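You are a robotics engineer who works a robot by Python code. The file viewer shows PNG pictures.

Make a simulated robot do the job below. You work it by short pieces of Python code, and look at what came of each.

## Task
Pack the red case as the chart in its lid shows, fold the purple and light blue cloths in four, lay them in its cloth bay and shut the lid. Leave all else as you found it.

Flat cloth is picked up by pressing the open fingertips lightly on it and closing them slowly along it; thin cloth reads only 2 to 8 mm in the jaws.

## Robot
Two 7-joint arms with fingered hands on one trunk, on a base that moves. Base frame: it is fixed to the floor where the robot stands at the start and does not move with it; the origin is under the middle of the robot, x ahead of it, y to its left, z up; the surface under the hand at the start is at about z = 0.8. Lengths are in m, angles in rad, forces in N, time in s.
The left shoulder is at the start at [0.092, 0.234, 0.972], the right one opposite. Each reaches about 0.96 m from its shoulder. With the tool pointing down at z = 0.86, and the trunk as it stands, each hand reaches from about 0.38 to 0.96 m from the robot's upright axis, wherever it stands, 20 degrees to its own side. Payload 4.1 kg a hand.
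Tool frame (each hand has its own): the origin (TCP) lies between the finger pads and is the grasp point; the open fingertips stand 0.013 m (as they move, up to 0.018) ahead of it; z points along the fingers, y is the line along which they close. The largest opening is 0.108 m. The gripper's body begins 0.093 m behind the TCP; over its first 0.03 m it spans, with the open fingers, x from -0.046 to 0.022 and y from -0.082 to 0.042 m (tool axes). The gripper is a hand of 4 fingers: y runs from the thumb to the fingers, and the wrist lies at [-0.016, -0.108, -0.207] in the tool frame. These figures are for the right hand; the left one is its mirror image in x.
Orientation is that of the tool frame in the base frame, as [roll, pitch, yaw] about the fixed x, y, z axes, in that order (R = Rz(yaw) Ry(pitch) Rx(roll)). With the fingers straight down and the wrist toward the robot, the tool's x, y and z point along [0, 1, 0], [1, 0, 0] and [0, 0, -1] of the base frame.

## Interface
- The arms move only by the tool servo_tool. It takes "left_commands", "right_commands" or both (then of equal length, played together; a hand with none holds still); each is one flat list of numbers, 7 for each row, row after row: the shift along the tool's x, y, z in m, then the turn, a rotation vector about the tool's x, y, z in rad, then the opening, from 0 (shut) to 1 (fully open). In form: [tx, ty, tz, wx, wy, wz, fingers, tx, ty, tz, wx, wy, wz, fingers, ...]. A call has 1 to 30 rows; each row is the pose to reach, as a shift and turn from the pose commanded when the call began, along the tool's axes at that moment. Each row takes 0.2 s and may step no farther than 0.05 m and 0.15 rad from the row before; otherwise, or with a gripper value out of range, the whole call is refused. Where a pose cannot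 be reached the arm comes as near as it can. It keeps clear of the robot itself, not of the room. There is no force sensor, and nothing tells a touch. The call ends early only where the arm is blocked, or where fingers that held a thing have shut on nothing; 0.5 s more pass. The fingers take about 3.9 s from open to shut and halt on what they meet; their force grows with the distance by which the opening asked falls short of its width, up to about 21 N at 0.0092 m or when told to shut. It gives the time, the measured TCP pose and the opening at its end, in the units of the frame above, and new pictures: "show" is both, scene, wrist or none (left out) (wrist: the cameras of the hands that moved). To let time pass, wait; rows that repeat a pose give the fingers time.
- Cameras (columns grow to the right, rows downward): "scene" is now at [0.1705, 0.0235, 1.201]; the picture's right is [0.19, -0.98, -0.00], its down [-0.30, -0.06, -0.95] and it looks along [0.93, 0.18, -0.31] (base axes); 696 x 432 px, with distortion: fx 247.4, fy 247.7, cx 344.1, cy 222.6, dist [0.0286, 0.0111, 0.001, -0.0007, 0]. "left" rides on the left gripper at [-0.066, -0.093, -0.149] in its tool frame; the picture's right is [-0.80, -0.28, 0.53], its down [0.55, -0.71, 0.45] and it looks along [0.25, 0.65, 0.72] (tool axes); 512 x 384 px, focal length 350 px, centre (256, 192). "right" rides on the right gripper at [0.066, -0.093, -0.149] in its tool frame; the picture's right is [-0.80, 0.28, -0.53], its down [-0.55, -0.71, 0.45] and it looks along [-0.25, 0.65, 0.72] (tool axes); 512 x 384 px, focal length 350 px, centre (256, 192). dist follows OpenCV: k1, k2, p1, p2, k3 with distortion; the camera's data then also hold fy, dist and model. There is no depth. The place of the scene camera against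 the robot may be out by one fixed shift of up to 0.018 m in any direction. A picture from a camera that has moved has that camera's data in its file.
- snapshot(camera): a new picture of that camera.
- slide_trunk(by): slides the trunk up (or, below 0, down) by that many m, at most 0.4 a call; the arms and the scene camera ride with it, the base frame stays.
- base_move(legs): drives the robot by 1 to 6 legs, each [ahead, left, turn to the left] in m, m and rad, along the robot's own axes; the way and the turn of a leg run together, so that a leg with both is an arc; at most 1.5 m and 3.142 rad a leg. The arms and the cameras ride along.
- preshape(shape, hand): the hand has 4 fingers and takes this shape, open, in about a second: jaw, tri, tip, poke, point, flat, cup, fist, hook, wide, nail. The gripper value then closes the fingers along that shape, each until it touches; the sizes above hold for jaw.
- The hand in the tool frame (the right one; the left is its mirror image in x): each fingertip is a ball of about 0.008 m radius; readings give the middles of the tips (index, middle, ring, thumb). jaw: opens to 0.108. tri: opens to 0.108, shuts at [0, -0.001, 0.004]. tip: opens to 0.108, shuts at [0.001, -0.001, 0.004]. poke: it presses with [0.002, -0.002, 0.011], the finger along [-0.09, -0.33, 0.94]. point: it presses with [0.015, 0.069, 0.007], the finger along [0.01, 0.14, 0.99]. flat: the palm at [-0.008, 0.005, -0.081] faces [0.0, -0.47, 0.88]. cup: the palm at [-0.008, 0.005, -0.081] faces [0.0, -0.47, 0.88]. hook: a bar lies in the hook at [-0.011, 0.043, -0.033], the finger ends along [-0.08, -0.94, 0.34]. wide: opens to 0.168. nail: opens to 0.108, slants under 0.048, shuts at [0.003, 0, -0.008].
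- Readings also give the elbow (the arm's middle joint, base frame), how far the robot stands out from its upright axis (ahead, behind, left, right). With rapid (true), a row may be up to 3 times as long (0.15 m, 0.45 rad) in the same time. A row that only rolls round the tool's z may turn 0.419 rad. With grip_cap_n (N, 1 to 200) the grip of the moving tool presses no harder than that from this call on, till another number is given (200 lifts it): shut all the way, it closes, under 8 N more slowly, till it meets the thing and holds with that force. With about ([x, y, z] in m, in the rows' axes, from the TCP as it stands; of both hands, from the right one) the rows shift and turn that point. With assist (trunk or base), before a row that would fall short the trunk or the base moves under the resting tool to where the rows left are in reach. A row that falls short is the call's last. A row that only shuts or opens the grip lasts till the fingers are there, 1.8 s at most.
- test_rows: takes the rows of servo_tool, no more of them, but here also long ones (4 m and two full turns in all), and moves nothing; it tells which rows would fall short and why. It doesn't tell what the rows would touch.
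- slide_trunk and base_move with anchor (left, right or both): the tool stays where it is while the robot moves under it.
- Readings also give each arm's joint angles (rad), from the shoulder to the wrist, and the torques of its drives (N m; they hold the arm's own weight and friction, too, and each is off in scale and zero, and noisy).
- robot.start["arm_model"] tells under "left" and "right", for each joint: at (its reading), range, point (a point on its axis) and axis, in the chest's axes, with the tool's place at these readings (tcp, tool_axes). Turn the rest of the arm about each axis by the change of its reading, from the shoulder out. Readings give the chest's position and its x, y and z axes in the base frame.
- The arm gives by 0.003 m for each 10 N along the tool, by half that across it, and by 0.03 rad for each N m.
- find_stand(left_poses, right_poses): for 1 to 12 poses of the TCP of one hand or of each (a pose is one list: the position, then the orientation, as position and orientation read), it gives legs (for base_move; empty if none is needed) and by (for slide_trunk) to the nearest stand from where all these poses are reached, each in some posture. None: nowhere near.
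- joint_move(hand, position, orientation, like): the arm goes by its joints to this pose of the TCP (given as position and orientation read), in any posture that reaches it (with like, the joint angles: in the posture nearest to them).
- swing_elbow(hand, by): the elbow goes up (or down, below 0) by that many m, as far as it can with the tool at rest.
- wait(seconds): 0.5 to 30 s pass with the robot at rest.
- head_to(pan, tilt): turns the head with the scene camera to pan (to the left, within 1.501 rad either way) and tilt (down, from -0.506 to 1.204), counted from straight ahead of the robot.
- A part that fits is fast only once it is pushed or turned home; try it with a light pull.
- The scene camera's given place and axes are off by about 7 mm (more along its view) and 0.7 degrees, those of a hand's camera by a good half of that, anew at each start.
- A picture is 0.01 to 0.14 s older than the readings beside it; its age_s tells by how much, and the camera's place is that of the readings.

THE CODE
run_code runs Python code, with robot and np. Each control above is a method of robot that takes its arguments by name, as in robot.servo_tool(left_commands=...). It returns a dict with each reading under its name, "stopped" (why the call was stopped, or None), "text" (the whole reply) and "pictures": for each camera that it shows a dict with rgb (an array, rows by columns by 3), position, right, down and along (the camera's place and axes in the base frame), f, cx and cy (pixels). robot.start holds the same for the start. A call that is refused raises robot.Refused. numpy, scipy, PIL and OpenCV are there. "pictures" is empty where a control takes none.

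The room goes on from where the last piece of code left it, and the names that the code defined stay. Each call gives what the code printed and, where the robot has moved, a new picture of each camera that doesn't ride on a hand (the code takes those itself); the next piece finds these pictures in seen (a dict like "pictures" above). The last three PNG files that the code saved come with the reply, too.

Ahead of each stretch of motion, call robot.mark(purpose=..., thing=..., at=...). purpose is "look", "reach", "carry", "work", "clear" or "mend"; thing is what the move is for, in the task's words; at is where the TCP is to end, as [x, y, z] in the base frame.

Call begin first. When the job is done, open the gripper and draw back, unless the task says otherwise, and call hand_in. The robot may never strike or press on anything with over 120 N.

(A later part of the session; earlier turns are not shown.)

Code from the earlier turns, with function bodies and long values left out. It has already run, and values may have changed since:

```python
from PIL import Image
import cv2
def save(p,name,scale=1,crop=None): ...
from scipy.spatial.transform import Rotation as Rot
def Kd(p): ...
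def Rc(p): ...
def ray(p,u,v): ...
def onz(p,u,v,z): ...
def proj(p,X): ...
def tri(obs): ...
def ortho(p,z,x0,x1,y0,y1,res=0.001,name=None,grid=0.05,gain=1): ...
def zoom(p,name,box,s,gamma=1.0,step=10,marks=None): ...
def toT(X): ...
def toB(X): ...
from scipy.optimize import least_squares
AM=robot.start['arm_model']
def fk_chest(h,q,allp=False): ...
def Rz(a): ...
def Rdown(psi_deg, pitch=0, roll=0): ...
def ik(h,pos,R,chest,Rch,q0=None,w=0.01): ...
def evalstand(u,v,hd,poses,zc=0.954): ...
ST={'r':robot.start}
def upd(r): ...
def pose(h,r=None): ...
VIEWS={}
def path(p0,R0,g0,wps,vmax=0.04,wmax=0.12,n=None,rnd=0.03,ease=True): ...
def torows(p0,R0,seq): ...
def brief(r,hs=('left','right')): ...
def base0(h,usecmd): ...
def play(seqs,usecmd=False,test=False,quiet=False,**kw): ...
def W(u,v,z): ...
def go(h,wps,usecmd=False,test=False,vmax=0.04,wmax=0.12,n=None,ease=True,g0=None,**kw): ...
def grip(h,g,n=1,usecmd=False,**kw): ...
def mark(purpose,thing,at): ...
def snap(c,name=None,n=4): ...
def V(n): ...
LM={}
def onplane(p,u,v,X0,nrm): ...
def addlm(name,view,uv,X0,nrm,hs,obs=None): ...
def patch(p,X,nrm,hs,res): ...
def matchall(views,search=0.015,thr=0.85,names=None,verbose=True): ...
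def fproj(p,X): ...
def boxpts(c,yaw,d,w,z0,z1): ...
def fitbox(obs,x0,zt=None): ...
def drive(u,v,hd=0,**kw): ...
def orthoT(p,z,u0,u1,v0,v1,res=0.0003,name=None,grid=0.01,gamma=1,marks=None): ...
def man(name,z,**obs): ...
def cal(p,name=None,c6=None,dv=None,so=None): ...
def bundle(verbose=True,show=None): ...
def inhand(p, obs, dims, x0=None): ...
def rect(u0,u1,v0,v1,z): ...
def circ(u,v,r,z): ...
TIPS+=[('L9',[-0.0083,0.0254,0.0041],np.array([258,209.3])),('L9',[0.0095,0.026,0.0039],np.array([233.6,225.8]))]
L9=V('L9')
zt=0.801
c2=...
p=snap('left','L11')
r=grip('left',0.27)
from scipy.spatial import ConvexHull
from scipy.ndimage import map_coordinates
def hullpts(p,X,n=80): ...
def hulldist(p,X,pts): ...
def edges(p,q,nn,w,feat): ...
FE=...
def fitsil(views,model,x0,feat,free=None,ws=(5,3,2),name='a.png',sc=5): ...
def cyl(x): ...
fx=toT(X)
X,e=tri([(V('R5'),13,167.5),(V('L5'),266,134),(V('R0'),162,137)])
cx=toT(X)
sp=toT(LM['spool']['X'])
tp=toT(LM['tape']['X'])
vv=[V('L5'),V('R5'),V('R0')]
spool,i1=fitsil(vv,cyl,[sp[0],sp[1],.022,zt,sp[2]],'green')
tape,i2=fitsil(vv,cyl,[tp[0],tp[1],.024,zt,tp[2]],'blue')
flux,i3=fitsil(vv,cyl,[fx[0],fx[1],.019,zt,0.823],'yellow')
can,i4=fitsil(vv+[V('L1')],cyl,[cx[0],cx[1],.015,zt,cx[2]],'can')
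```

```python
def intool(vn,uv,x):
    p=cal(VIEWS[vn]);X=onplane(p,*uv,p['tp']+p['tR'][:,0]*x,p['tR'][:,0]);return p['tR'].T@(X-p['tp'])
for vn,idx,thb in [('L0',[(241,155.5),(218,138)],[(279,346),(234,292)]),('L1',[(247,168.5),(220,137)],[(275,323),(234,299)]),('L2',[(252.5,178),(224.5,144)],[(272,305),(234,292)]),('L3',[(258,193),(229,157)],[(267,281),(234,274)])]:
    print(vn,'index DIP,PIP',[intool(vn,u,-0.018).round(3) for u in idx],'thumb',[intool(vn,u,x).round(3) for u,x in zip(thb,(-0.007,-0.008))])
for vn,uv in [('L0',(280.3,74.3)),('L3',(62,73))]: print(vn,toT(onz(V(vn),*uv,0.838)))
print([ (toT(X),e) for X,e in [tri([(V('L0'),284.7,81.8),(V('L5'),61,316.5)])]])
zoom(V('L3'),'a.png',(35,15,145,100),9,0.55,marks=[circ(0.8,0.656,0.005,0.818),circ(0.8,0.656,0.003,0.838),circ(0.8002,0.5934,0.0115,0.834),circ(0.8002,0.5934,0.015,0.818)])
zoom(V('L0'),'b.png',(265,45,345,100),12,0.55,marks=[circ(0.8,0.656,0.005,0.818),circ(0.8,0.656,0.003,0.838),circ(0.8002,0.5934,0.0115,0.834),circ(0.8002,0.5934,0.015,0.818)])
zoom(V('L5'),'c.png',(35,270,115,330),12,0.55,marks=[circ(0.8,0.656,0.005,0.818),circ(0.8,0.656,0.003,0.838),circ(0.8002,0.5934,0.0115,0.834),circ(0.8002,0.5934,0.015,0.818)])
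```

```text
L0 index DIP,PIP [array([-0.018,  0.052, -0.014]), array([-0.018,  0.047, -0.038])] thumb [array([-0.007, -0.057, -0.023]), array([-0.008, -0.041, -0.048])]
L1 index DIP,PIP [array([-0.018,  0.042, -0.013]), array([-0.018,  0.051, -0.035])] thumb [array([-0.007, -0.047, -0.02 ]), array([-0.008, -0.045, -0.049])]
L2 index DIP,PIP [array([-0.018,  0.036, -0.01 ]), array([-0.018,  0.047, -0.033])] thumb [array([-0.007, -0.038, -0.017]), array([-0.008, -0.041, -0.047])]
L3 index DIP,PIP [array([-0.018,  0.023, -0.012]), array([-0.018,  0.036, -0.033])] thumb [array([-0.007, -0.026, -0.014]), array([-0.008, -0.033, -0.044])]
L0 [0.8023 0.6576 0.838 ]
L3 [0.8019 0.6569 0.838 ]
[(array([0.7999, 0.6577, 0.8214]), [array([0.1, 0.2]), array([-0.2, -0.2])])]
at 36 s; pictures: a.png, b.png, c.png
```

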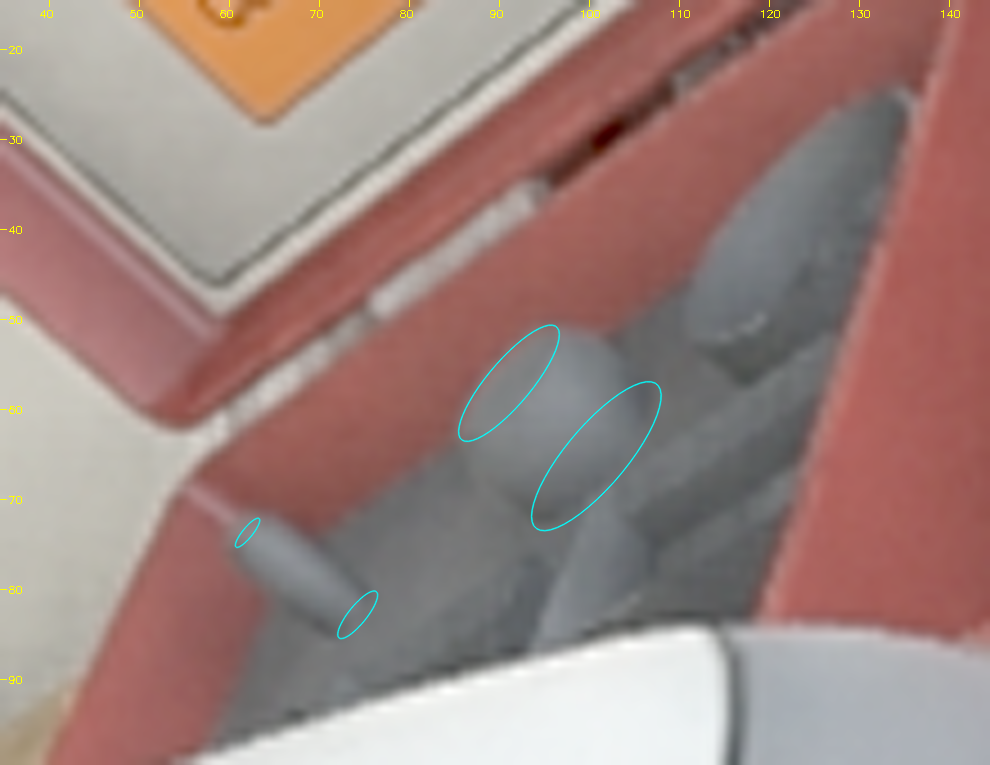

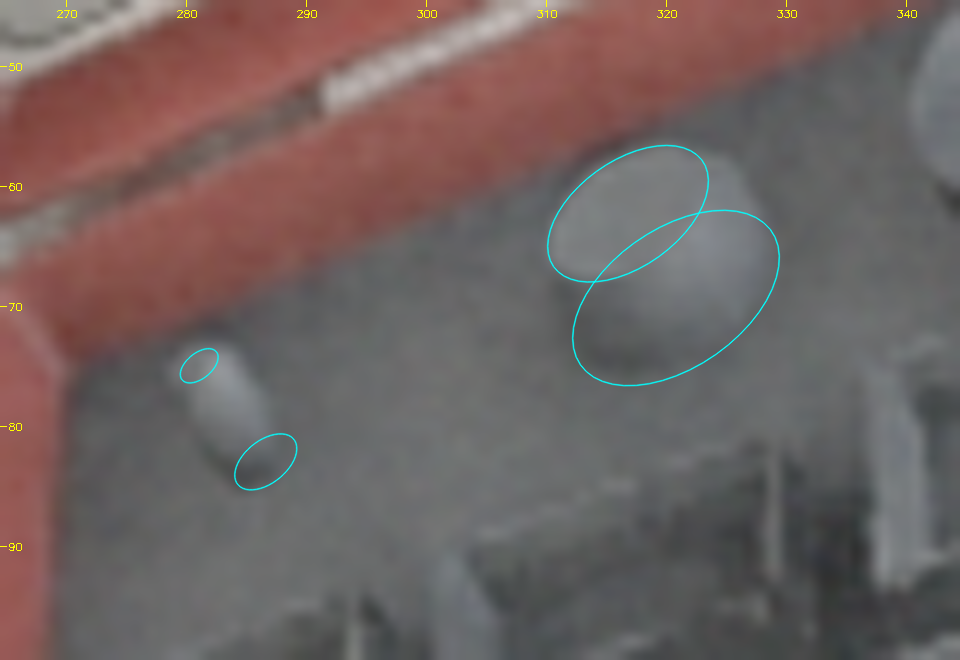

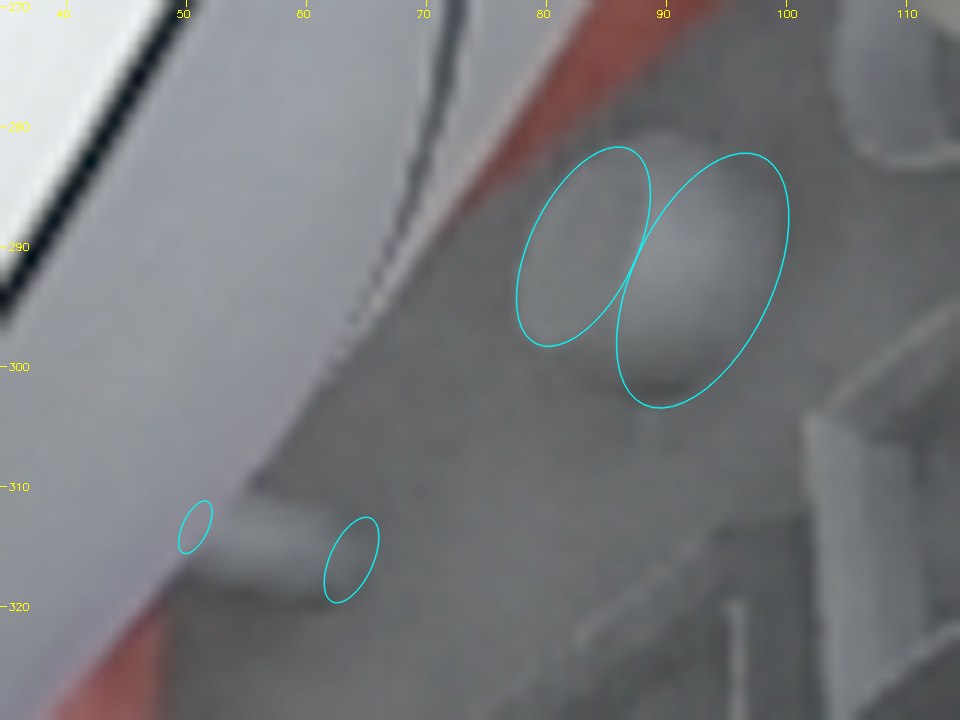

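```python
def box(x): return np.array(list(boxpts(x[:2],x[2]*100,x[3],x[4],x[5],x[6]).values()))
fuse,_=fitsil([V('R5'),V('R0')],box,[0.83,0.267,-0.67,0.027,0.046,0.799,0.822],'light',free=[0,1,2,3,4,6])
def reach(h,p,R):
    r=robot.test_rows(**{h+'_commands':torows(*pose(h),[(np.array(p),R,0.5)])});print(r['text'].split('\n')[0][:300])
for n,p,R in [('spool',W(0.796,0.168,0.824),Rdown(-30)),('tape',W(0.698,0.046,0.818),Rdown(-45)),('flux',W(0.843,0.033,0.823),Rdown(-35)),('flux',W(0.843,0.033,0.823),Rdown(-45)),('flux',W(0.843,0.033,0.87),Rdown(-35)),('flux',W(0.843,0.033,0.823),Rdown(-35,10)),
  ('fuse',W(0.83,0.267,0.82),Rdown(-67)),('fuse',W(0.83,0.267,0.82),Rdown(23)),('can',W(0.727,0.253,0.875),Rdown(70,0,-70)),('can',W(0.727,0.253,0.875),Rdown(60,0,-70))]:
    print(n,end=' ');reach('left',p,R)
```

```text
light [ 0.838   0.2644 -0.6496  0.0277  0.0462  0.799   0.8228] med res 0.18 159
spool every row is in reach
tape every row is in reach
flux every row is in reach
flux every row is in reach
flux every row is in reach
flux every row is in reach
fuse every row is in reach
fuse every row is in reach
can every row is in reach
can every row is in reach
at 36 s; pictures: scene, a.png
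```

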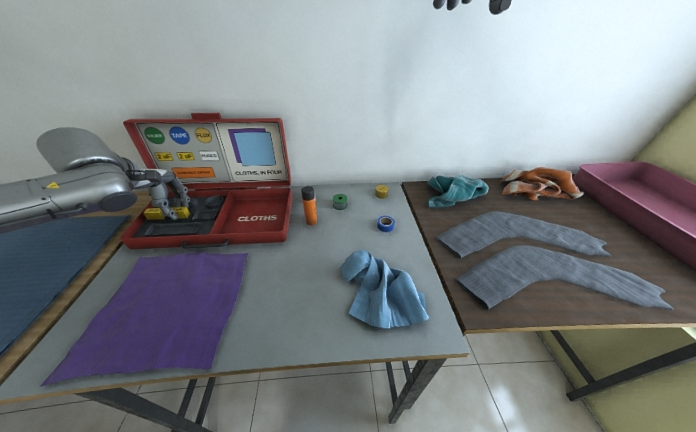

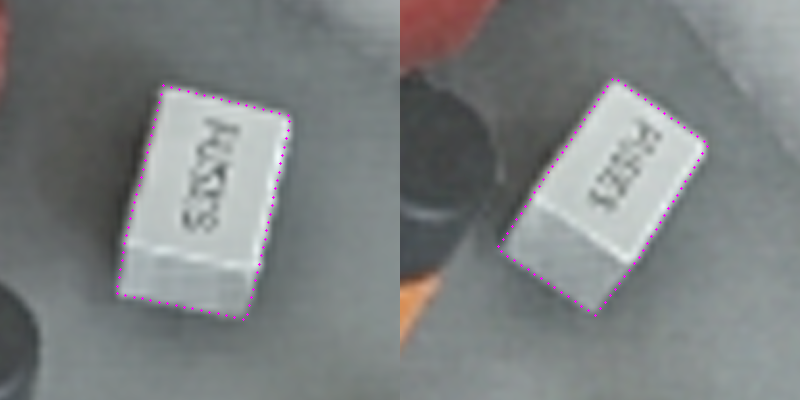

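```python
def chest():
    r=ST['r'];return np.array(r['chest position']),np.array(r['chest axes']).T
def arm(h,q):
    c,Rch=chest();T,A,pts=fk_chest(h,q,True);return toT(pts@Rch.T+c)
def iknull(h,pos,R,ez,q0):
    c,Rch=chest();m=AM[h];rg=np.array(m['range']);pc=Rch.T@(np.array(pos)-c);Rt=Rch.T@R
    def f(q):
        T,A,pts=fk_chest(h,q,True)
        return np.r_[T-pc,0.3*Rot.from_matrix(A@Rt.T).as_rotvec(),0.02*((Rch@pts[3]+c)[2]-ez)]
    s=least_squares(f,np.clip(q0,rg[:,0]+.051,rg[:,1]-.051),bounds=(rg[:,0]+.05,rg[:,1]-.05));e=f(s.x);return s.x,np.linalg.norm(e[:6])
qn=np.array(ST['r']['left_joint angles'])
for psi,al in [(70,-70),(50,-70),(30,-70),(10,-70),(50,-60),(30,-60),(10,-60),(0,-60),(-10,-60)]:
    for ez in (0.95,1.05):
        q,e=iknull('left',W(0.727,0.253,0.875),Rdown(psi,0,al),ez,qn);a=arm('left',q)
        print(psi,al,q.round(2),'%.4f'%e,'elbow',a[3].round(2),'wrist',a[5].round(2))
for al in (20,30):
    q,e=iknull('left',W(0.689,0.575,0.84),Rdown(0,0,al),1.0,qn);a=arm('left',q);print(al,q.round(2),'%.4f'%e,'elbow',a[3].round(2),'wrist',a[5].round(2))
```

```text
70 -70 [ 0.84  0.48 -1.22  1.86 -0.35 -1.78  2.95] 0.0000 elbow [0.42 0.54 0.88] wrist [0.5  0.22 0.93]
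70 -70 [ 0.84  0.48 -1.22  1.86 -0.35 -1.78  2.95] 0.0001 elbow [0.42 0.54 0.88] wrist [0.5  0.22 0.93]
50 -70 [ 0.84  0.71 -1.26  1.97 -0.31 -1.37  2.95] 0.0000 elbow [0.41 0.62 0.91] wrist [0.5  0.3  0.93]
50 -70 [ 0.84  0.71 -1.26  1.97 -0.31 -1.37  2.95] 0.0001 elbow [0.41 0.62 0.91] wrist [0.5  0.3  0.93]
30 -70 [ 0.84  0.89 -1.26  1.94 -0.3  -0.84  2.95] 0.0000 elbow [0.39 0.67 0.95] wrist [0.53 0.37 0.93]
30 -70 [ 0.85  0.89 -1.26  1.94 -0.3  -0.84  2.95] 0.0001 elbow [0.39 0.67 0.95] wrist [0.53 0.37 0.93]
10 -70 [ 0.8   0.93 -1.14  1.8  -0.17 -0.29  2.72] 0.0000 elbow [0.37 0.69 0.95] wrist [0.59 0.43 0.93]
10 -70 [ 0.86  0.96 -1.22  1.76 -0.35 -0.27  2.95] 0.0001 elbow [0.38 0.69 0.97] wrist [0.59 0.43 0.93]
50 -60 [ 0.96  0.74 -1.31  2.03 -0.07 -1.46  2.86] 0.0000 elbow [0.43 0.62 0.95] wrist [0.51 0.29 0.96]
50 -60 [ 1.04  0.77 -1.41  2.03 -0.04 -1.46  2.95] 0.0000 elbow [0.44 0.62 0.98] wrist [0.51 0.29 0.96]
30 -60 [ 0.86  0.87 -1.19  2.01 -0.03 -0.97  2.63] 0.0000 elbow [0.39 0.67 0.95] wrist [0.54 0.36 0.96]
30 -60 [ 1.11  0.96 -1.52  2.   -0.1  -0.94  2.95] 0.0000 elbow [0.42 0.67 1.03] wrist [0.54 0.36 0.96]
10 -60 [ 0.81  0.91 -1.06  1.93  0.3  -0.54  2.18] 0.0000 elbow [0.38 0.68 0.95] wrist [0.59 0.42 0.96]
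10 -60 [ 1.13  1.04 -1.53  1.83 -0.21 -0.37  2.94] 0.0000 elbow [0.41 0.69 1.05] wrist [0.59 0.42 0.96]
0 -60 [ 0.8   0.91 -0.97  1.89  0.74 -0.45  1.7 ] 0.0000 elbow [0.38 0.68 0.95] wrist [0.62 0.44 0.96]
0 -60 [ 1.11  1.03 -1.49  1.7  -0.3  -0.08  2.95] 0.0000 elbow [0.41 0.69 1.05] wrist [0.62 0.44 0.96]
-10 -60 [ 0.82  0.87 -0.85  1.81  1.31 -0.52  1.1 ] 0.0000 elbow [0.39 0.67 0.95] wrist [0.65 0.46 0.96]
-10 -60 [ 1.12  1.02 -1.37  1.82  1.21 -0.14  1.41] 0.0000 elbow [0.41 0.69 1.05] wrist [0.65 0.46 0.96]
20 [ 0.74  1.14 -0.84  2.03  0.59 -1.47  0.88] 0.0000 elbow [0.33 0.75 1.  ] wrist [0.58 0.52 1.04]
30 [ 0.81  1.1  -0.95  2.03  0.47 -1.59  0.86] 0.0000 elbow [0.35 0.73 1.  ] wrist [0.58 0.49 1.03]
at 36 s; pictures: none, as the robot has not moved
```

```python
Rg=Rdown(25,0,-63);Gt=np.array([-0.0014,-0.001,0.0067])
G=W(0.7268,0.2527,0.865);Tg=G-Rg@Gt;pre=Tg-0.055*Rg[:,2]
print(toT(Tg),toT(pre))
mark('reach','contact spray',Tg)
wp=[(W(0.740,0.598,0.89),None,0.3,0.025),(W(0.70,0.46,0.925),Rdown(12,0,-30),0.48),(pre,Rg,0.5)]
go('left',wp,test=True)
r=go('left',wp);print(toT(r['left_elbow']))
p=snap('left','L12');save(p,'l.png',2)
can2,_=fitsil([p],cyl,can,'can',free=[0,1],ws=(8,4,2))
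```

```text
[0.7249 0.2591 0.8668] [0.7042 0.3035 0.8918]
13 rows: every row is in reach
left fingertips at the last pose, as now bent (base frame): [[0.79, -0.028, 0.898], [0.789, -0.02, 0.881], [0.759, 0.046, 0.894], [0.744, -0.023, 0.888]]
t 38.8 stopped None
  left T [0.7049 0.3031 0.8906] yaw 25.0 z [ 0.377 -0.804 -0.459] gap 0.0524 q [0.503, 0.784, -0.714, 2.115, 0.148, -0.887, 2.119]
[0.3116 0.6727 0.863 ]
can [0.7266 0.2513 0.0153 0.7994 0.9091] med res 0.37 57
at 39 s; pictures: scene, l.png, a.png
```

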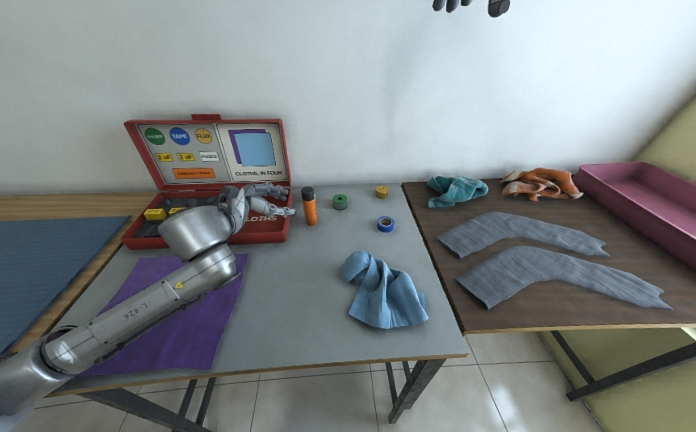

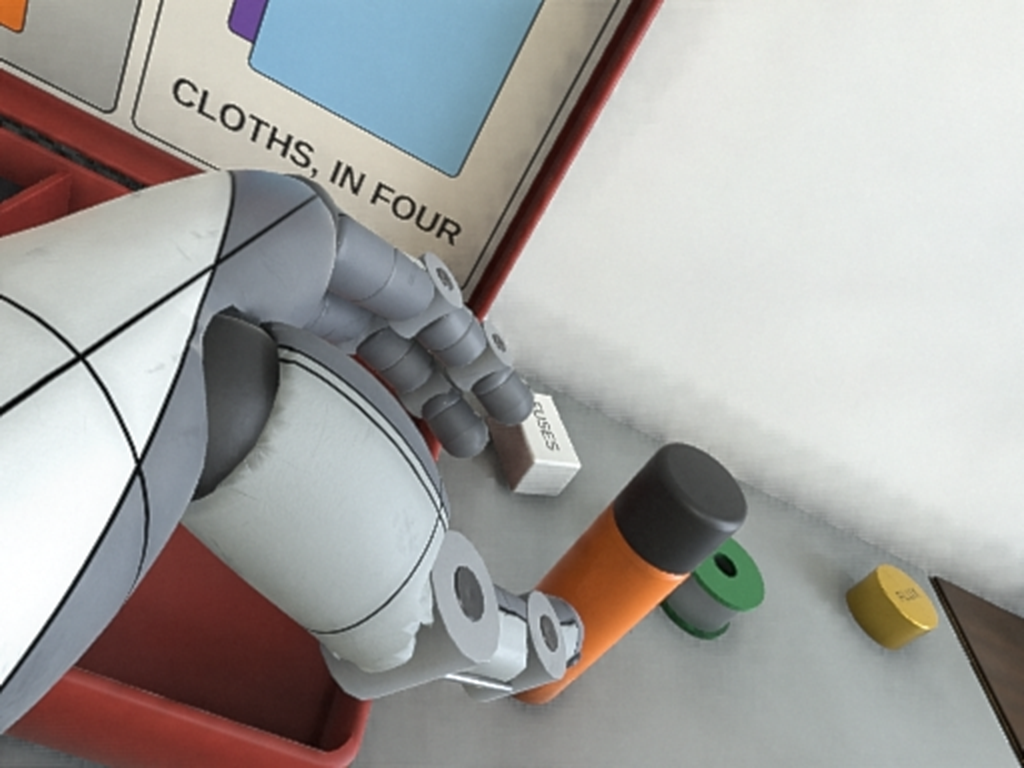

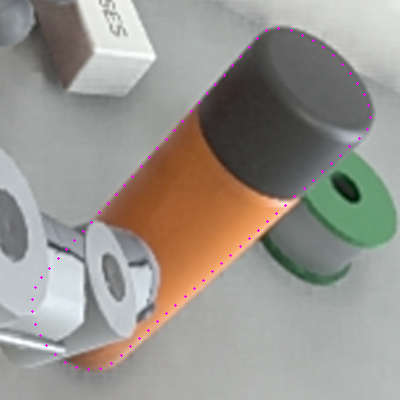

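```python
r=upd(robot.swing_elbow(hand='left',by=0.11));brief(r,['left']);print(toT(r['left_elbow']))
G=W(0.7263,0.2516,0.865);Tg=G-Rg@Gt
r=go('left',[(Tg,Rg,0.42)],vmax=0.02);print(toT(r['left_elbow']))
p=snap('left','L13');save(p,'l0.png',2)
r=grip('left',0.0,grip_cap_n=12);print(r['left_fingertips'])
p=snap('left','L14');save(p,'l.png',2)
```

```text
t 40.0 stopped None
  left T [0.7047 0.3032 0.8904] yaw 25.2 z [ 0.381 -0.804 -0.457] gap 0.0524 q [0.77, 1.042, -1.134, 2.084, -0.07, -0.766, 2.656]
[0.3474 0.719  0.973 ]
t 41.6 stopped None
  left T [0.7245 0.2579 0.8673] yaw 25.0 z [ 0.377 -0.808 -0.454] gap 0.0453 q [0.777, 0.883, -1.131, 1.979, -0.079, -0.798, 2.602]
[0.3721 0.6776 0.936 ]
t 43.3 stopped None
  left T [0.7244 0.2583 0.8669] yaw 25.0 z [ 0.376 -0.808 -0.454] gap 0.0236 q [0.775, 0.883, -1.129, 1.979, -0.079, -0.796, 2.602]
[[-0.0096, 0.019, 0.0051], [0.0098, 0.0183, 0.0048], [0.0276, -0.0074, -0.0648], [0.0011, -0.023, 0.0027]]
at 43 s; pictures: scene, l0.png, l.png
```

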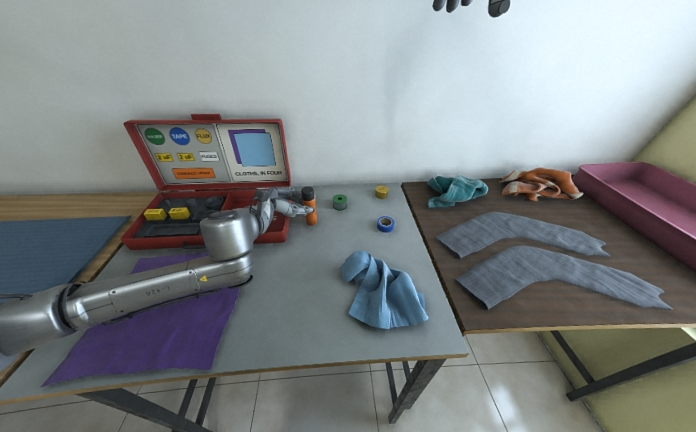

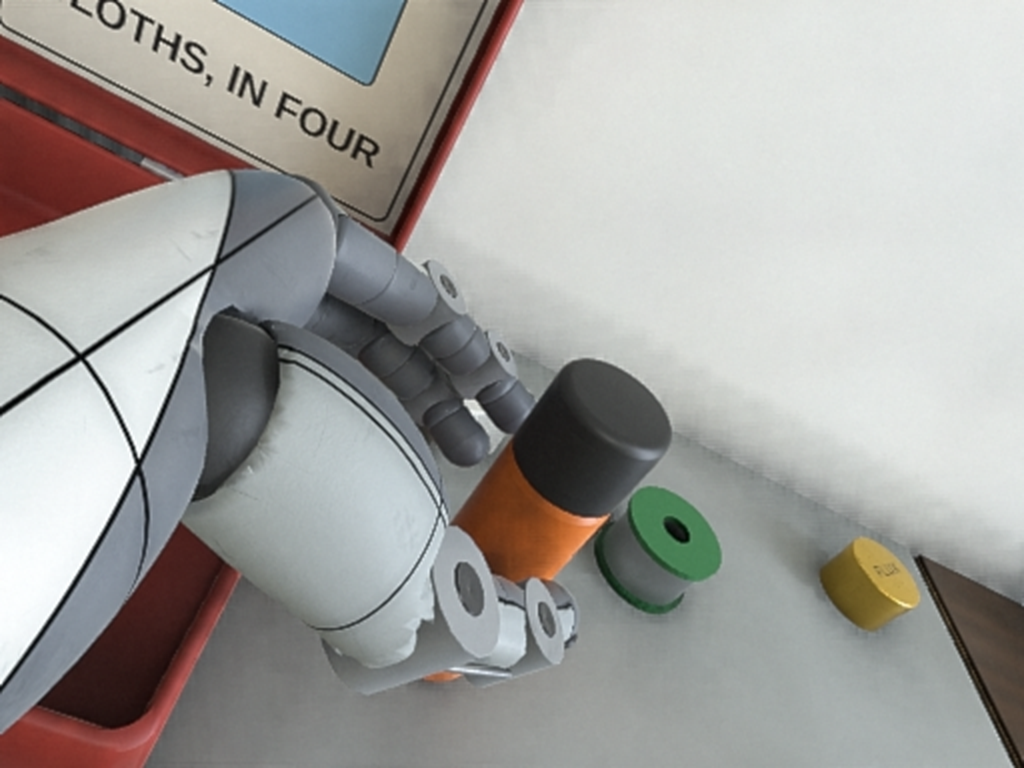

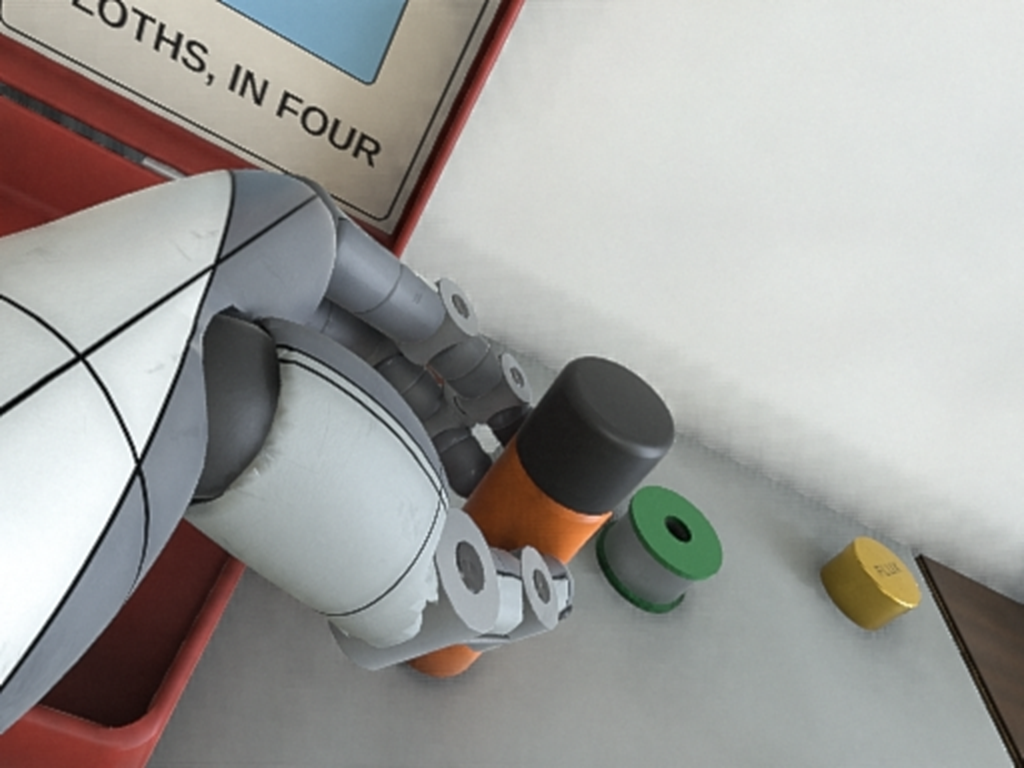

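```python
Rp=Rdown(0,0,27)
Tp=W(0.689,0.584,0.875)-Rp@Gt
mark('carry','contact spray',W(0.689,0.584,0.84)-Rp@Gt)
wp=[(Tg+[0,0,0.05],None,None,0.03),(W(0.70,0.40,0.95),Rdown(14,0,-25),None),(W(0.685,0.57,0.915),Rdown(2,0,20),None),(Tp,Rp,None,0.025)]
go('left',wp,test=True)
r=go('left',wp);print(toT(r['left_elbow']))
p=snap('left','L15');save(p,'l.png',2);s=snap('scene','S15');zoom(s,'s.png',(115,125,305,260),6,0.8)
def cylpts(c,ax,r,L):
    ax=ax/np.linalg.norm(ax);a=np.cross(ax,[0.3,0.2,1]);a/=np.linalg.norm(a);b=np.cross(ax,a);t=np.linspace(0,2*np.pi,40,endpoint=False)[:,None]
    ring=r*(np.cos(t)*a+np.sin(t)*b);return np.r_[c+ax*L/2+ring,c-ax*L/2+ring]
def lying(x): return cylpts(W(*x[:3]),toB([x[3],-1,x[4]]),0.0153,0.109)
cl,_=fitsil([p],lying,[0.689,0.5945,0.875,0,0],'can',ws=(8,4,2))
```

```text
18 rows: every row is in reach
left fingertips at the last pose, as now bent (base frame): [[0.886, 0.225, 0.873], [0.893, 0.24, 0.883], [0.862, 0.237, 0.952], [0.852, 0.25, 0.879]]
t 47.6 stopped None
  left T [0.6908 0.5828 0.8816] yaw -0.1 z [-0.     0.449 -0.893] gap 0.0236 q [1.457, 1.347, -1.726, 2.096, 0.719, -1.255, 1.199]
[0.3507 0.7382 1.177 ]
can [ 0.6819  0.5863  0.8811 -0.104   0.1456] med res 0.18 48
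at 48 s; pictures: scene, l.png, s.png, a.png
```

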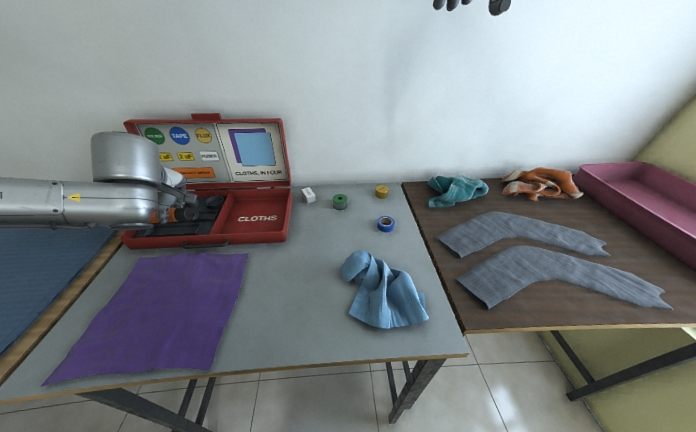

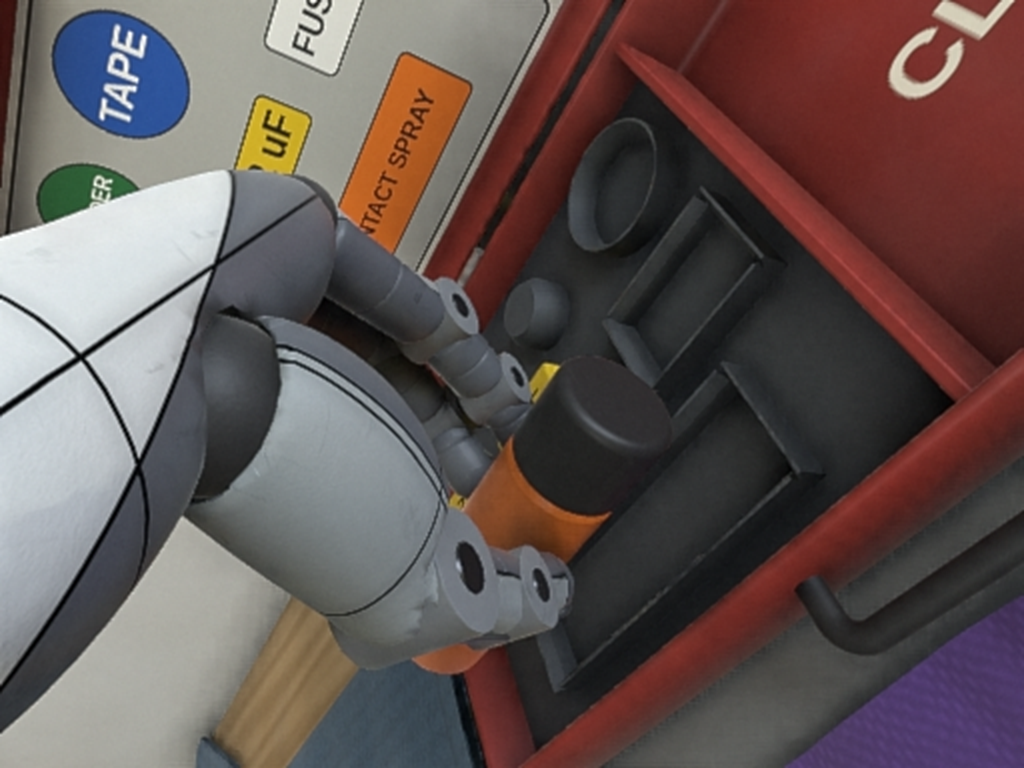

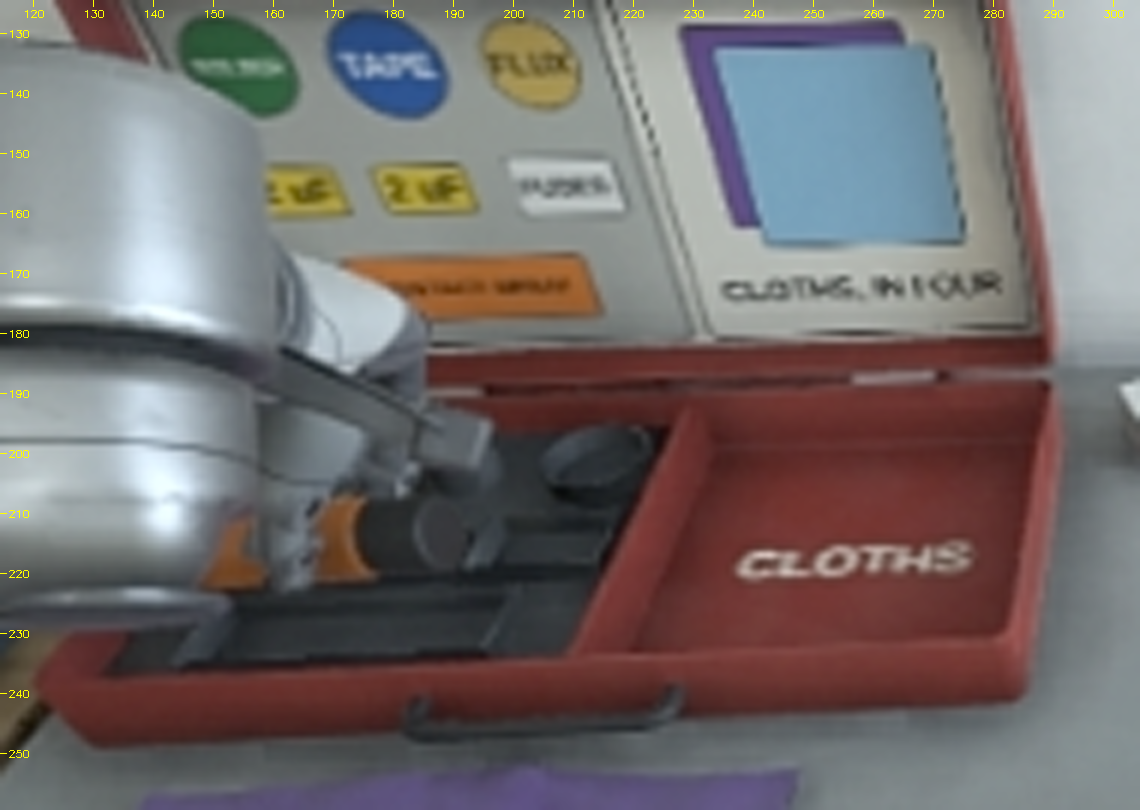

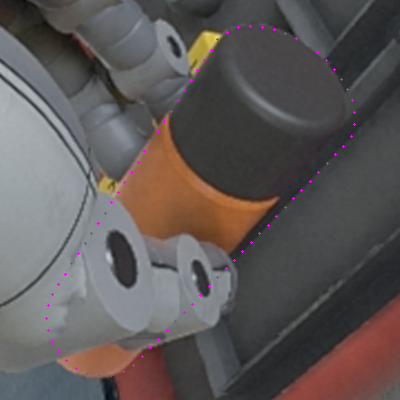

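```python
p14=cal(VIEWS['L14']);p15=cal(VIEWS['L15'])
def standing(x): return cylpts(W(*x[:3]),toB([x[3],x[4],1]),0.0153,0.109)
# manual silhouette points in L14 (from the 2x picture)
zoom(p14,'b.png',(195,165,350,350),6,0.8,marks=[circ(0.7263,0.2516,0.0153,0.909),circ(0.7263,0.2516,0.0153,0.80),circ(0.7263,0.2516,0.0153,0.879)])
zoom(p15,'c.png',(195,165,350,350),6,0.6,marks=[(c_-p14['tp'])@p14['tR']@p15['tR'].T+p15['tp'] for c_ in [circ(0.7263,0.2516,0.0153,0.909),circ(0.7263,0.2516,0.0153,0.80),circ(0.7263,0.2516,0.0153,0.879)]]+[rect(0.669,0.709,0.534,0.655,0.8297)])
zoom(V('S15'),'s.png',(125,190,225,250),11,0.7,marks=[(c_-p14['tp'])@p14['tR']@p15['tR'].T+p15['tp'] for c_ in [circ(0.7263,0.2516,0.0153,0.909),circ(0.7263,0.2516,0.0153,0.80),circ(0.7263,0.2516,0.0153,0.879)]]+[rect(0.669,0.709,0.534,0.655,0.8297)])
```

```text
at 48 s; pictures: b.png, c.png, s.png
```

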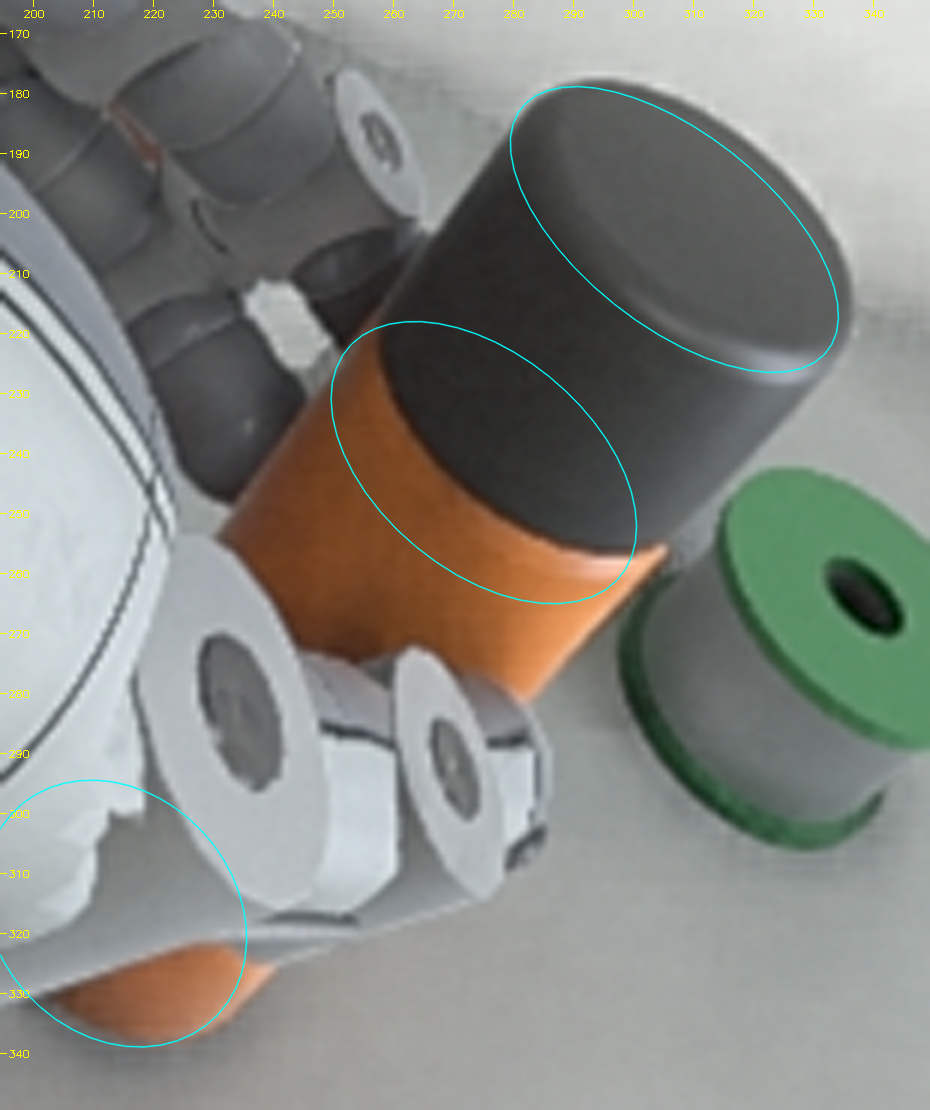

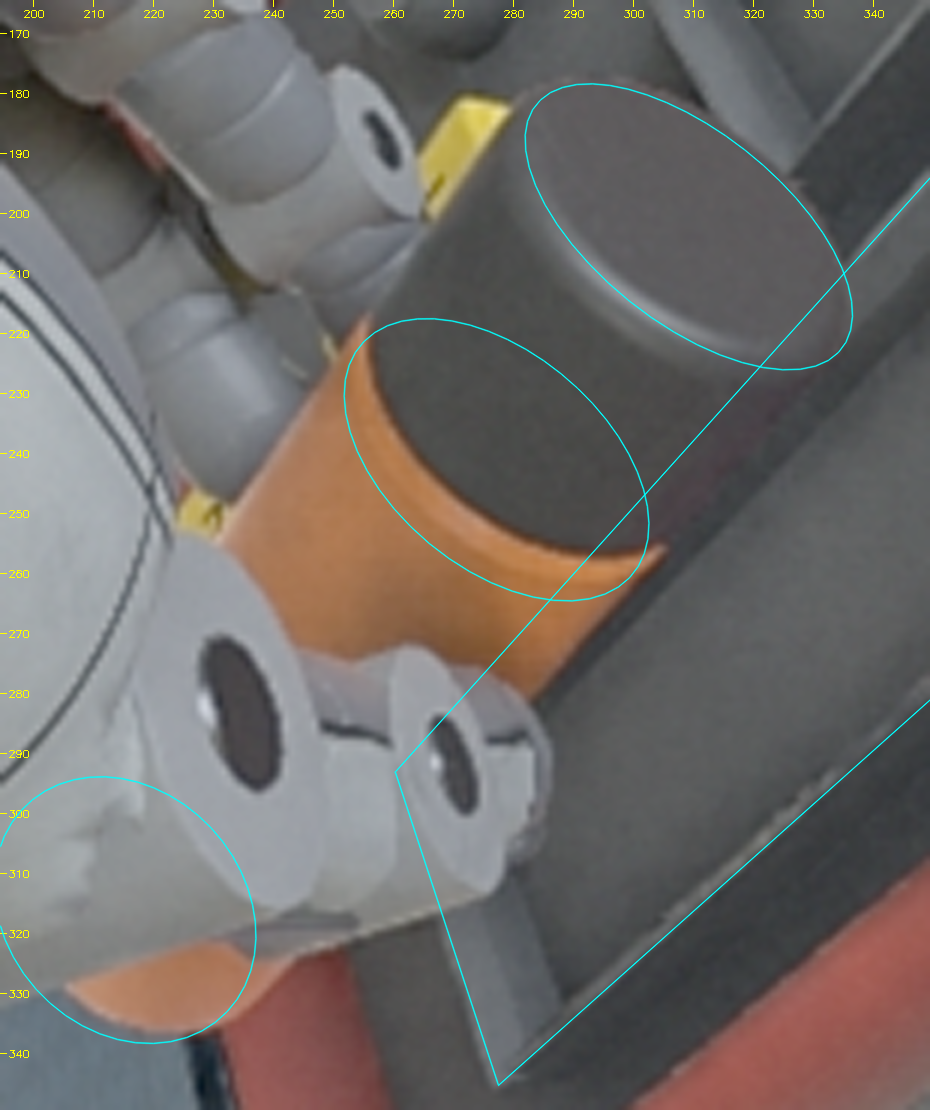

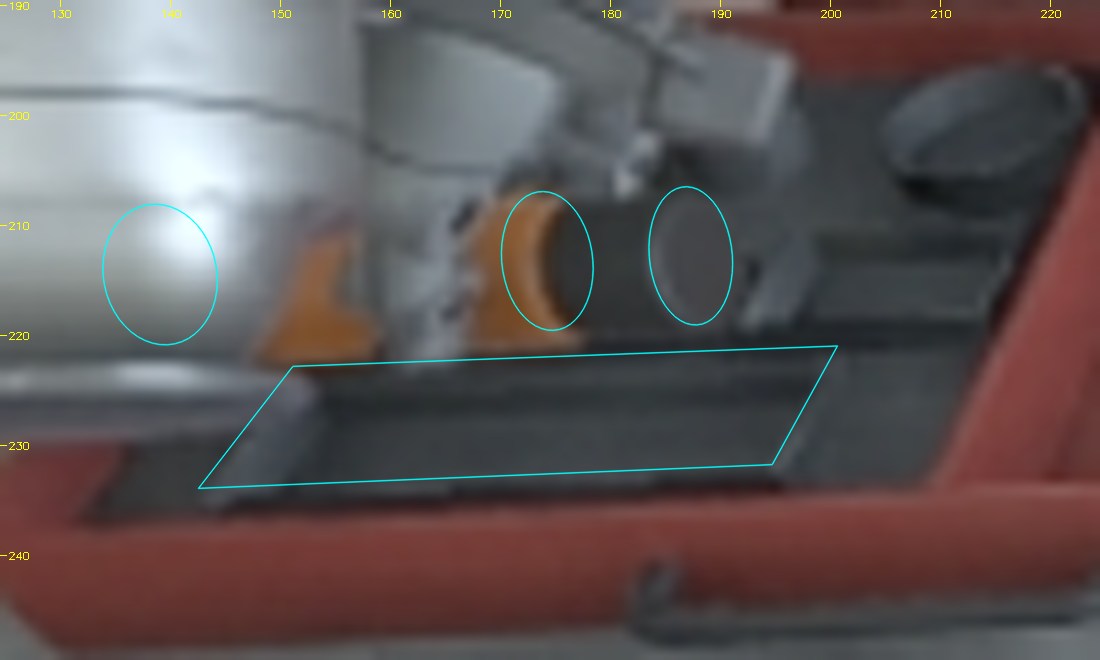

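```python
MT={}
for h,vs_ in (('left',['L0','L1']),('right',['R0'])):
    p=VIEWS[vs_[0]];U,_,Vt=np.linalg.svd(p['tR'].T@Rc(p));MT[h]=(p['tR'].T@(p['position']-p['tp']),U@Vt)
def fixtool(p):
    t,R=MT[p['cam']];U,_,Vt=np.linalg.svd(Rc(p));p['tR']=U@Vt@R.T;p['tp']=p['position']-p['tR']@t
for n,p in VIEWS.items():
    if p['cam']!='scene':
        o=p['tp'].copy();fixtool(p);print(n,((p['tp']-o)*1000).round(1),end='; ')
def snap(c,name=None,n=4):
    ims=[]
    for i in range(n):
        p=robot.snapshot(camera=c)['pictures'][c];ims.append(p['rgb'].astype(float))
    if n>2: ims=ims[1:]
    p['rgb']=np.round(np.mean(ims,0)).astype(np.uint8);p['cam']=c;p['tips']=ST['r'].get(c+'_fingertips')
    if c!='scene': fixtool(p)
    if name: VIEWS[name]=p
    return cal(p,name)
print(toT(VIEWS['L15']['tp']),toT(Tp))
r=go('left',[(W(0.690,0.5845,0.8415)-Rp@Gt,Rp,None)],vmax=0.012,usecmd=True)
p=snap('left','L16');zoom(p,'a.png',(195,130,400,350),4,0.6);print(toT(p['tp']))
mark('clear','contact spray',W(0.69,0.58,0.9))
r=grip('left',0.33,usecmd=True)
p=snap('left','L17');zoom(p,'b.png',(195,130,400,350),4,0.6)
```

```text
L0 [0. 0. 0.]; R0 [ 0. -0.  0.]; L1 [-0.1  0.   0. ]; L2 [ 0.2 -0.  -0. ]; L3 [0.1 0.1 0. ]; L4 [0.1 0.2 0.1]; R4 [-0.   0.1  0.3]; L5 [0.2 0.2 0.3]; R5 [-0.2 -0.2  0.2]; L6 [0.2 0.2 0.1]; L7 [0.1 0.2 0. ]; L8 [0.2 0.2 0.1]; L9 [0.7 0.2 0.2]; L10 [0.2 0.3 0. ]; L11 [0.2 0.2 0.1]; L12 [ 0.1 -0.5  0.3]; L13 [-0.  -0.6  0.4]; L14 [-0.  -0.7  0.3]; L15 [0.2 0.4 0.2]; [0.6908 0.5832 0.8818] [0.69   0.5822 0.8816]
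t 49.1 stopped None
  left T [0.692  0.583  0.8482] yaw -0.1 z [-0.     0.449 -0.893] gap 0.0232 q [1.393, 1.318, -1.735, 2.068, 0.651, -1.232, 1.239]
[0.6921 0.5834 0.8484]
t 50.5 stopped None
  left T [0.6915 0.5829 0.849 ] yaw 0.0 z [ 0.001  0.449 -0.893] gap 0.035 q [1.393, 1.318, -1.735, 2.07, 0.648, -1.234, 1.243]
at 51 s; pictures: scene, a.png, b.png
```

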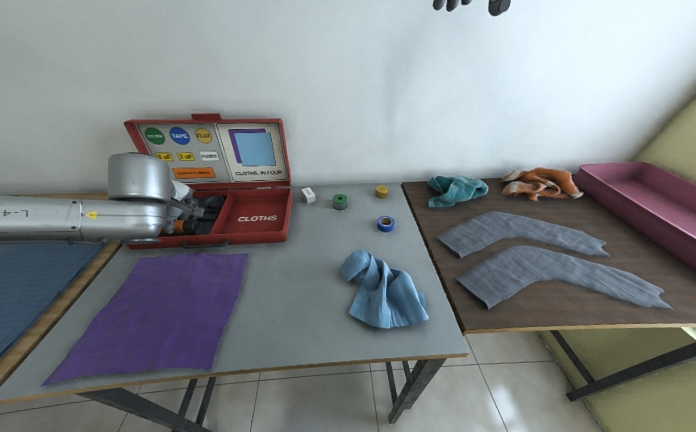

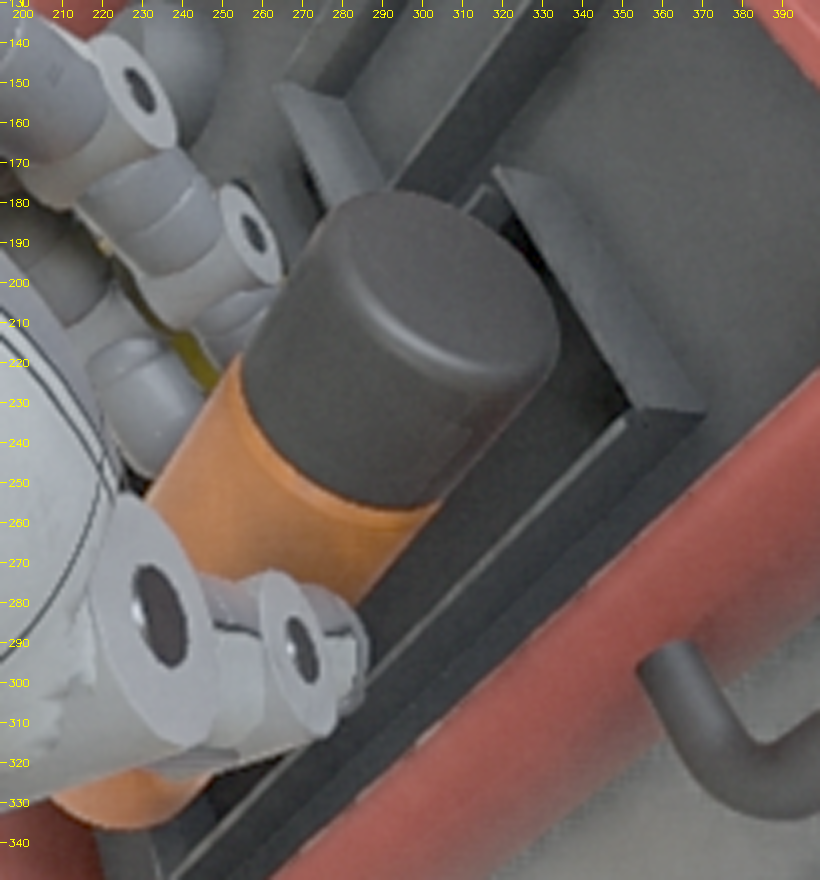

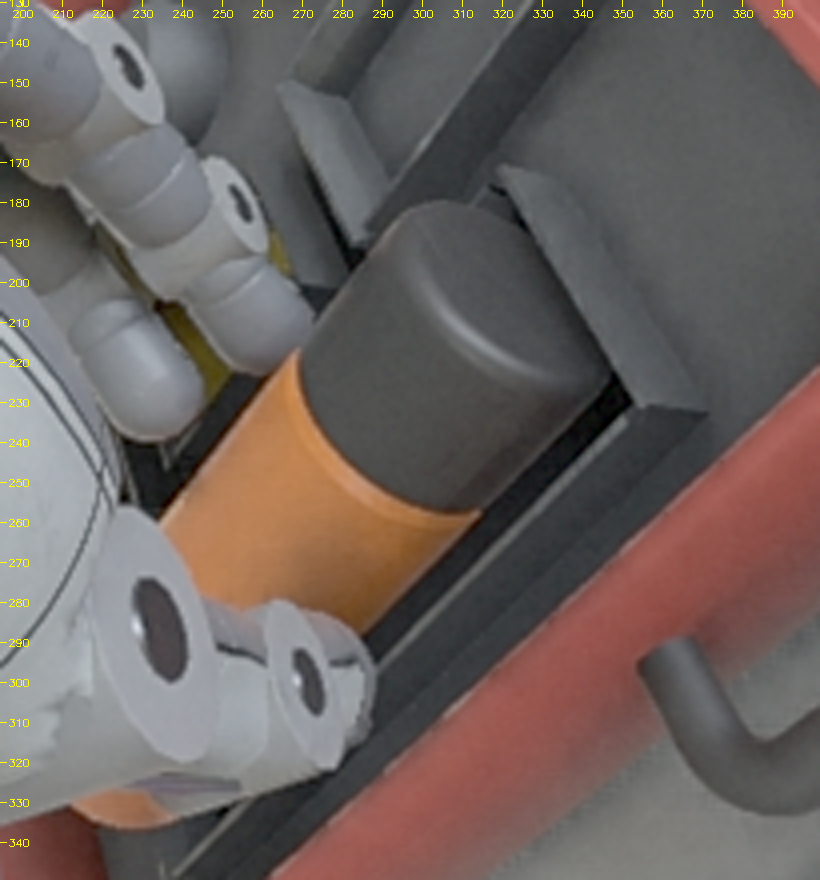

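```python
mark('reach','solder spool',W(0.796,0.168,0.824))
wp=[(W(0.691,0.575,0.895),None,0.36,0.025),(W(0.73,0.40,0.92),Rdown(-12,0,12),0.55),(W(0.792,0.18,0.895),Rdown(-25),0.58),(W(0.796,0.168,0.865),Rdown(-25),0.58,0.025)]
r=go('left',wp);print(toT(r['left_elbow']))
p=snap('left','L18');save(p,'l.png',2);s=snap('scene','S18')
sp2,_=fitsil([p,V('L13')],cyl,spool,'green',ws=(6,3,2))
```

```text
t 54.6 stopped None
  left T [0.7954 0.167  0.8621] yaw -25.3 z [-0.001  0.006 -1.   ] gap 0.0617 q [1.536, 0.597, -1.55, 1.522, 1.061, -0.899, 1.054]
[0.5073 0.5065 1.125 ]
green [0.7931 0.1679 0.0216 0.802  0.8288] med res 0.24 137
at 55 s; pictures: scene, l.png, a.png
```

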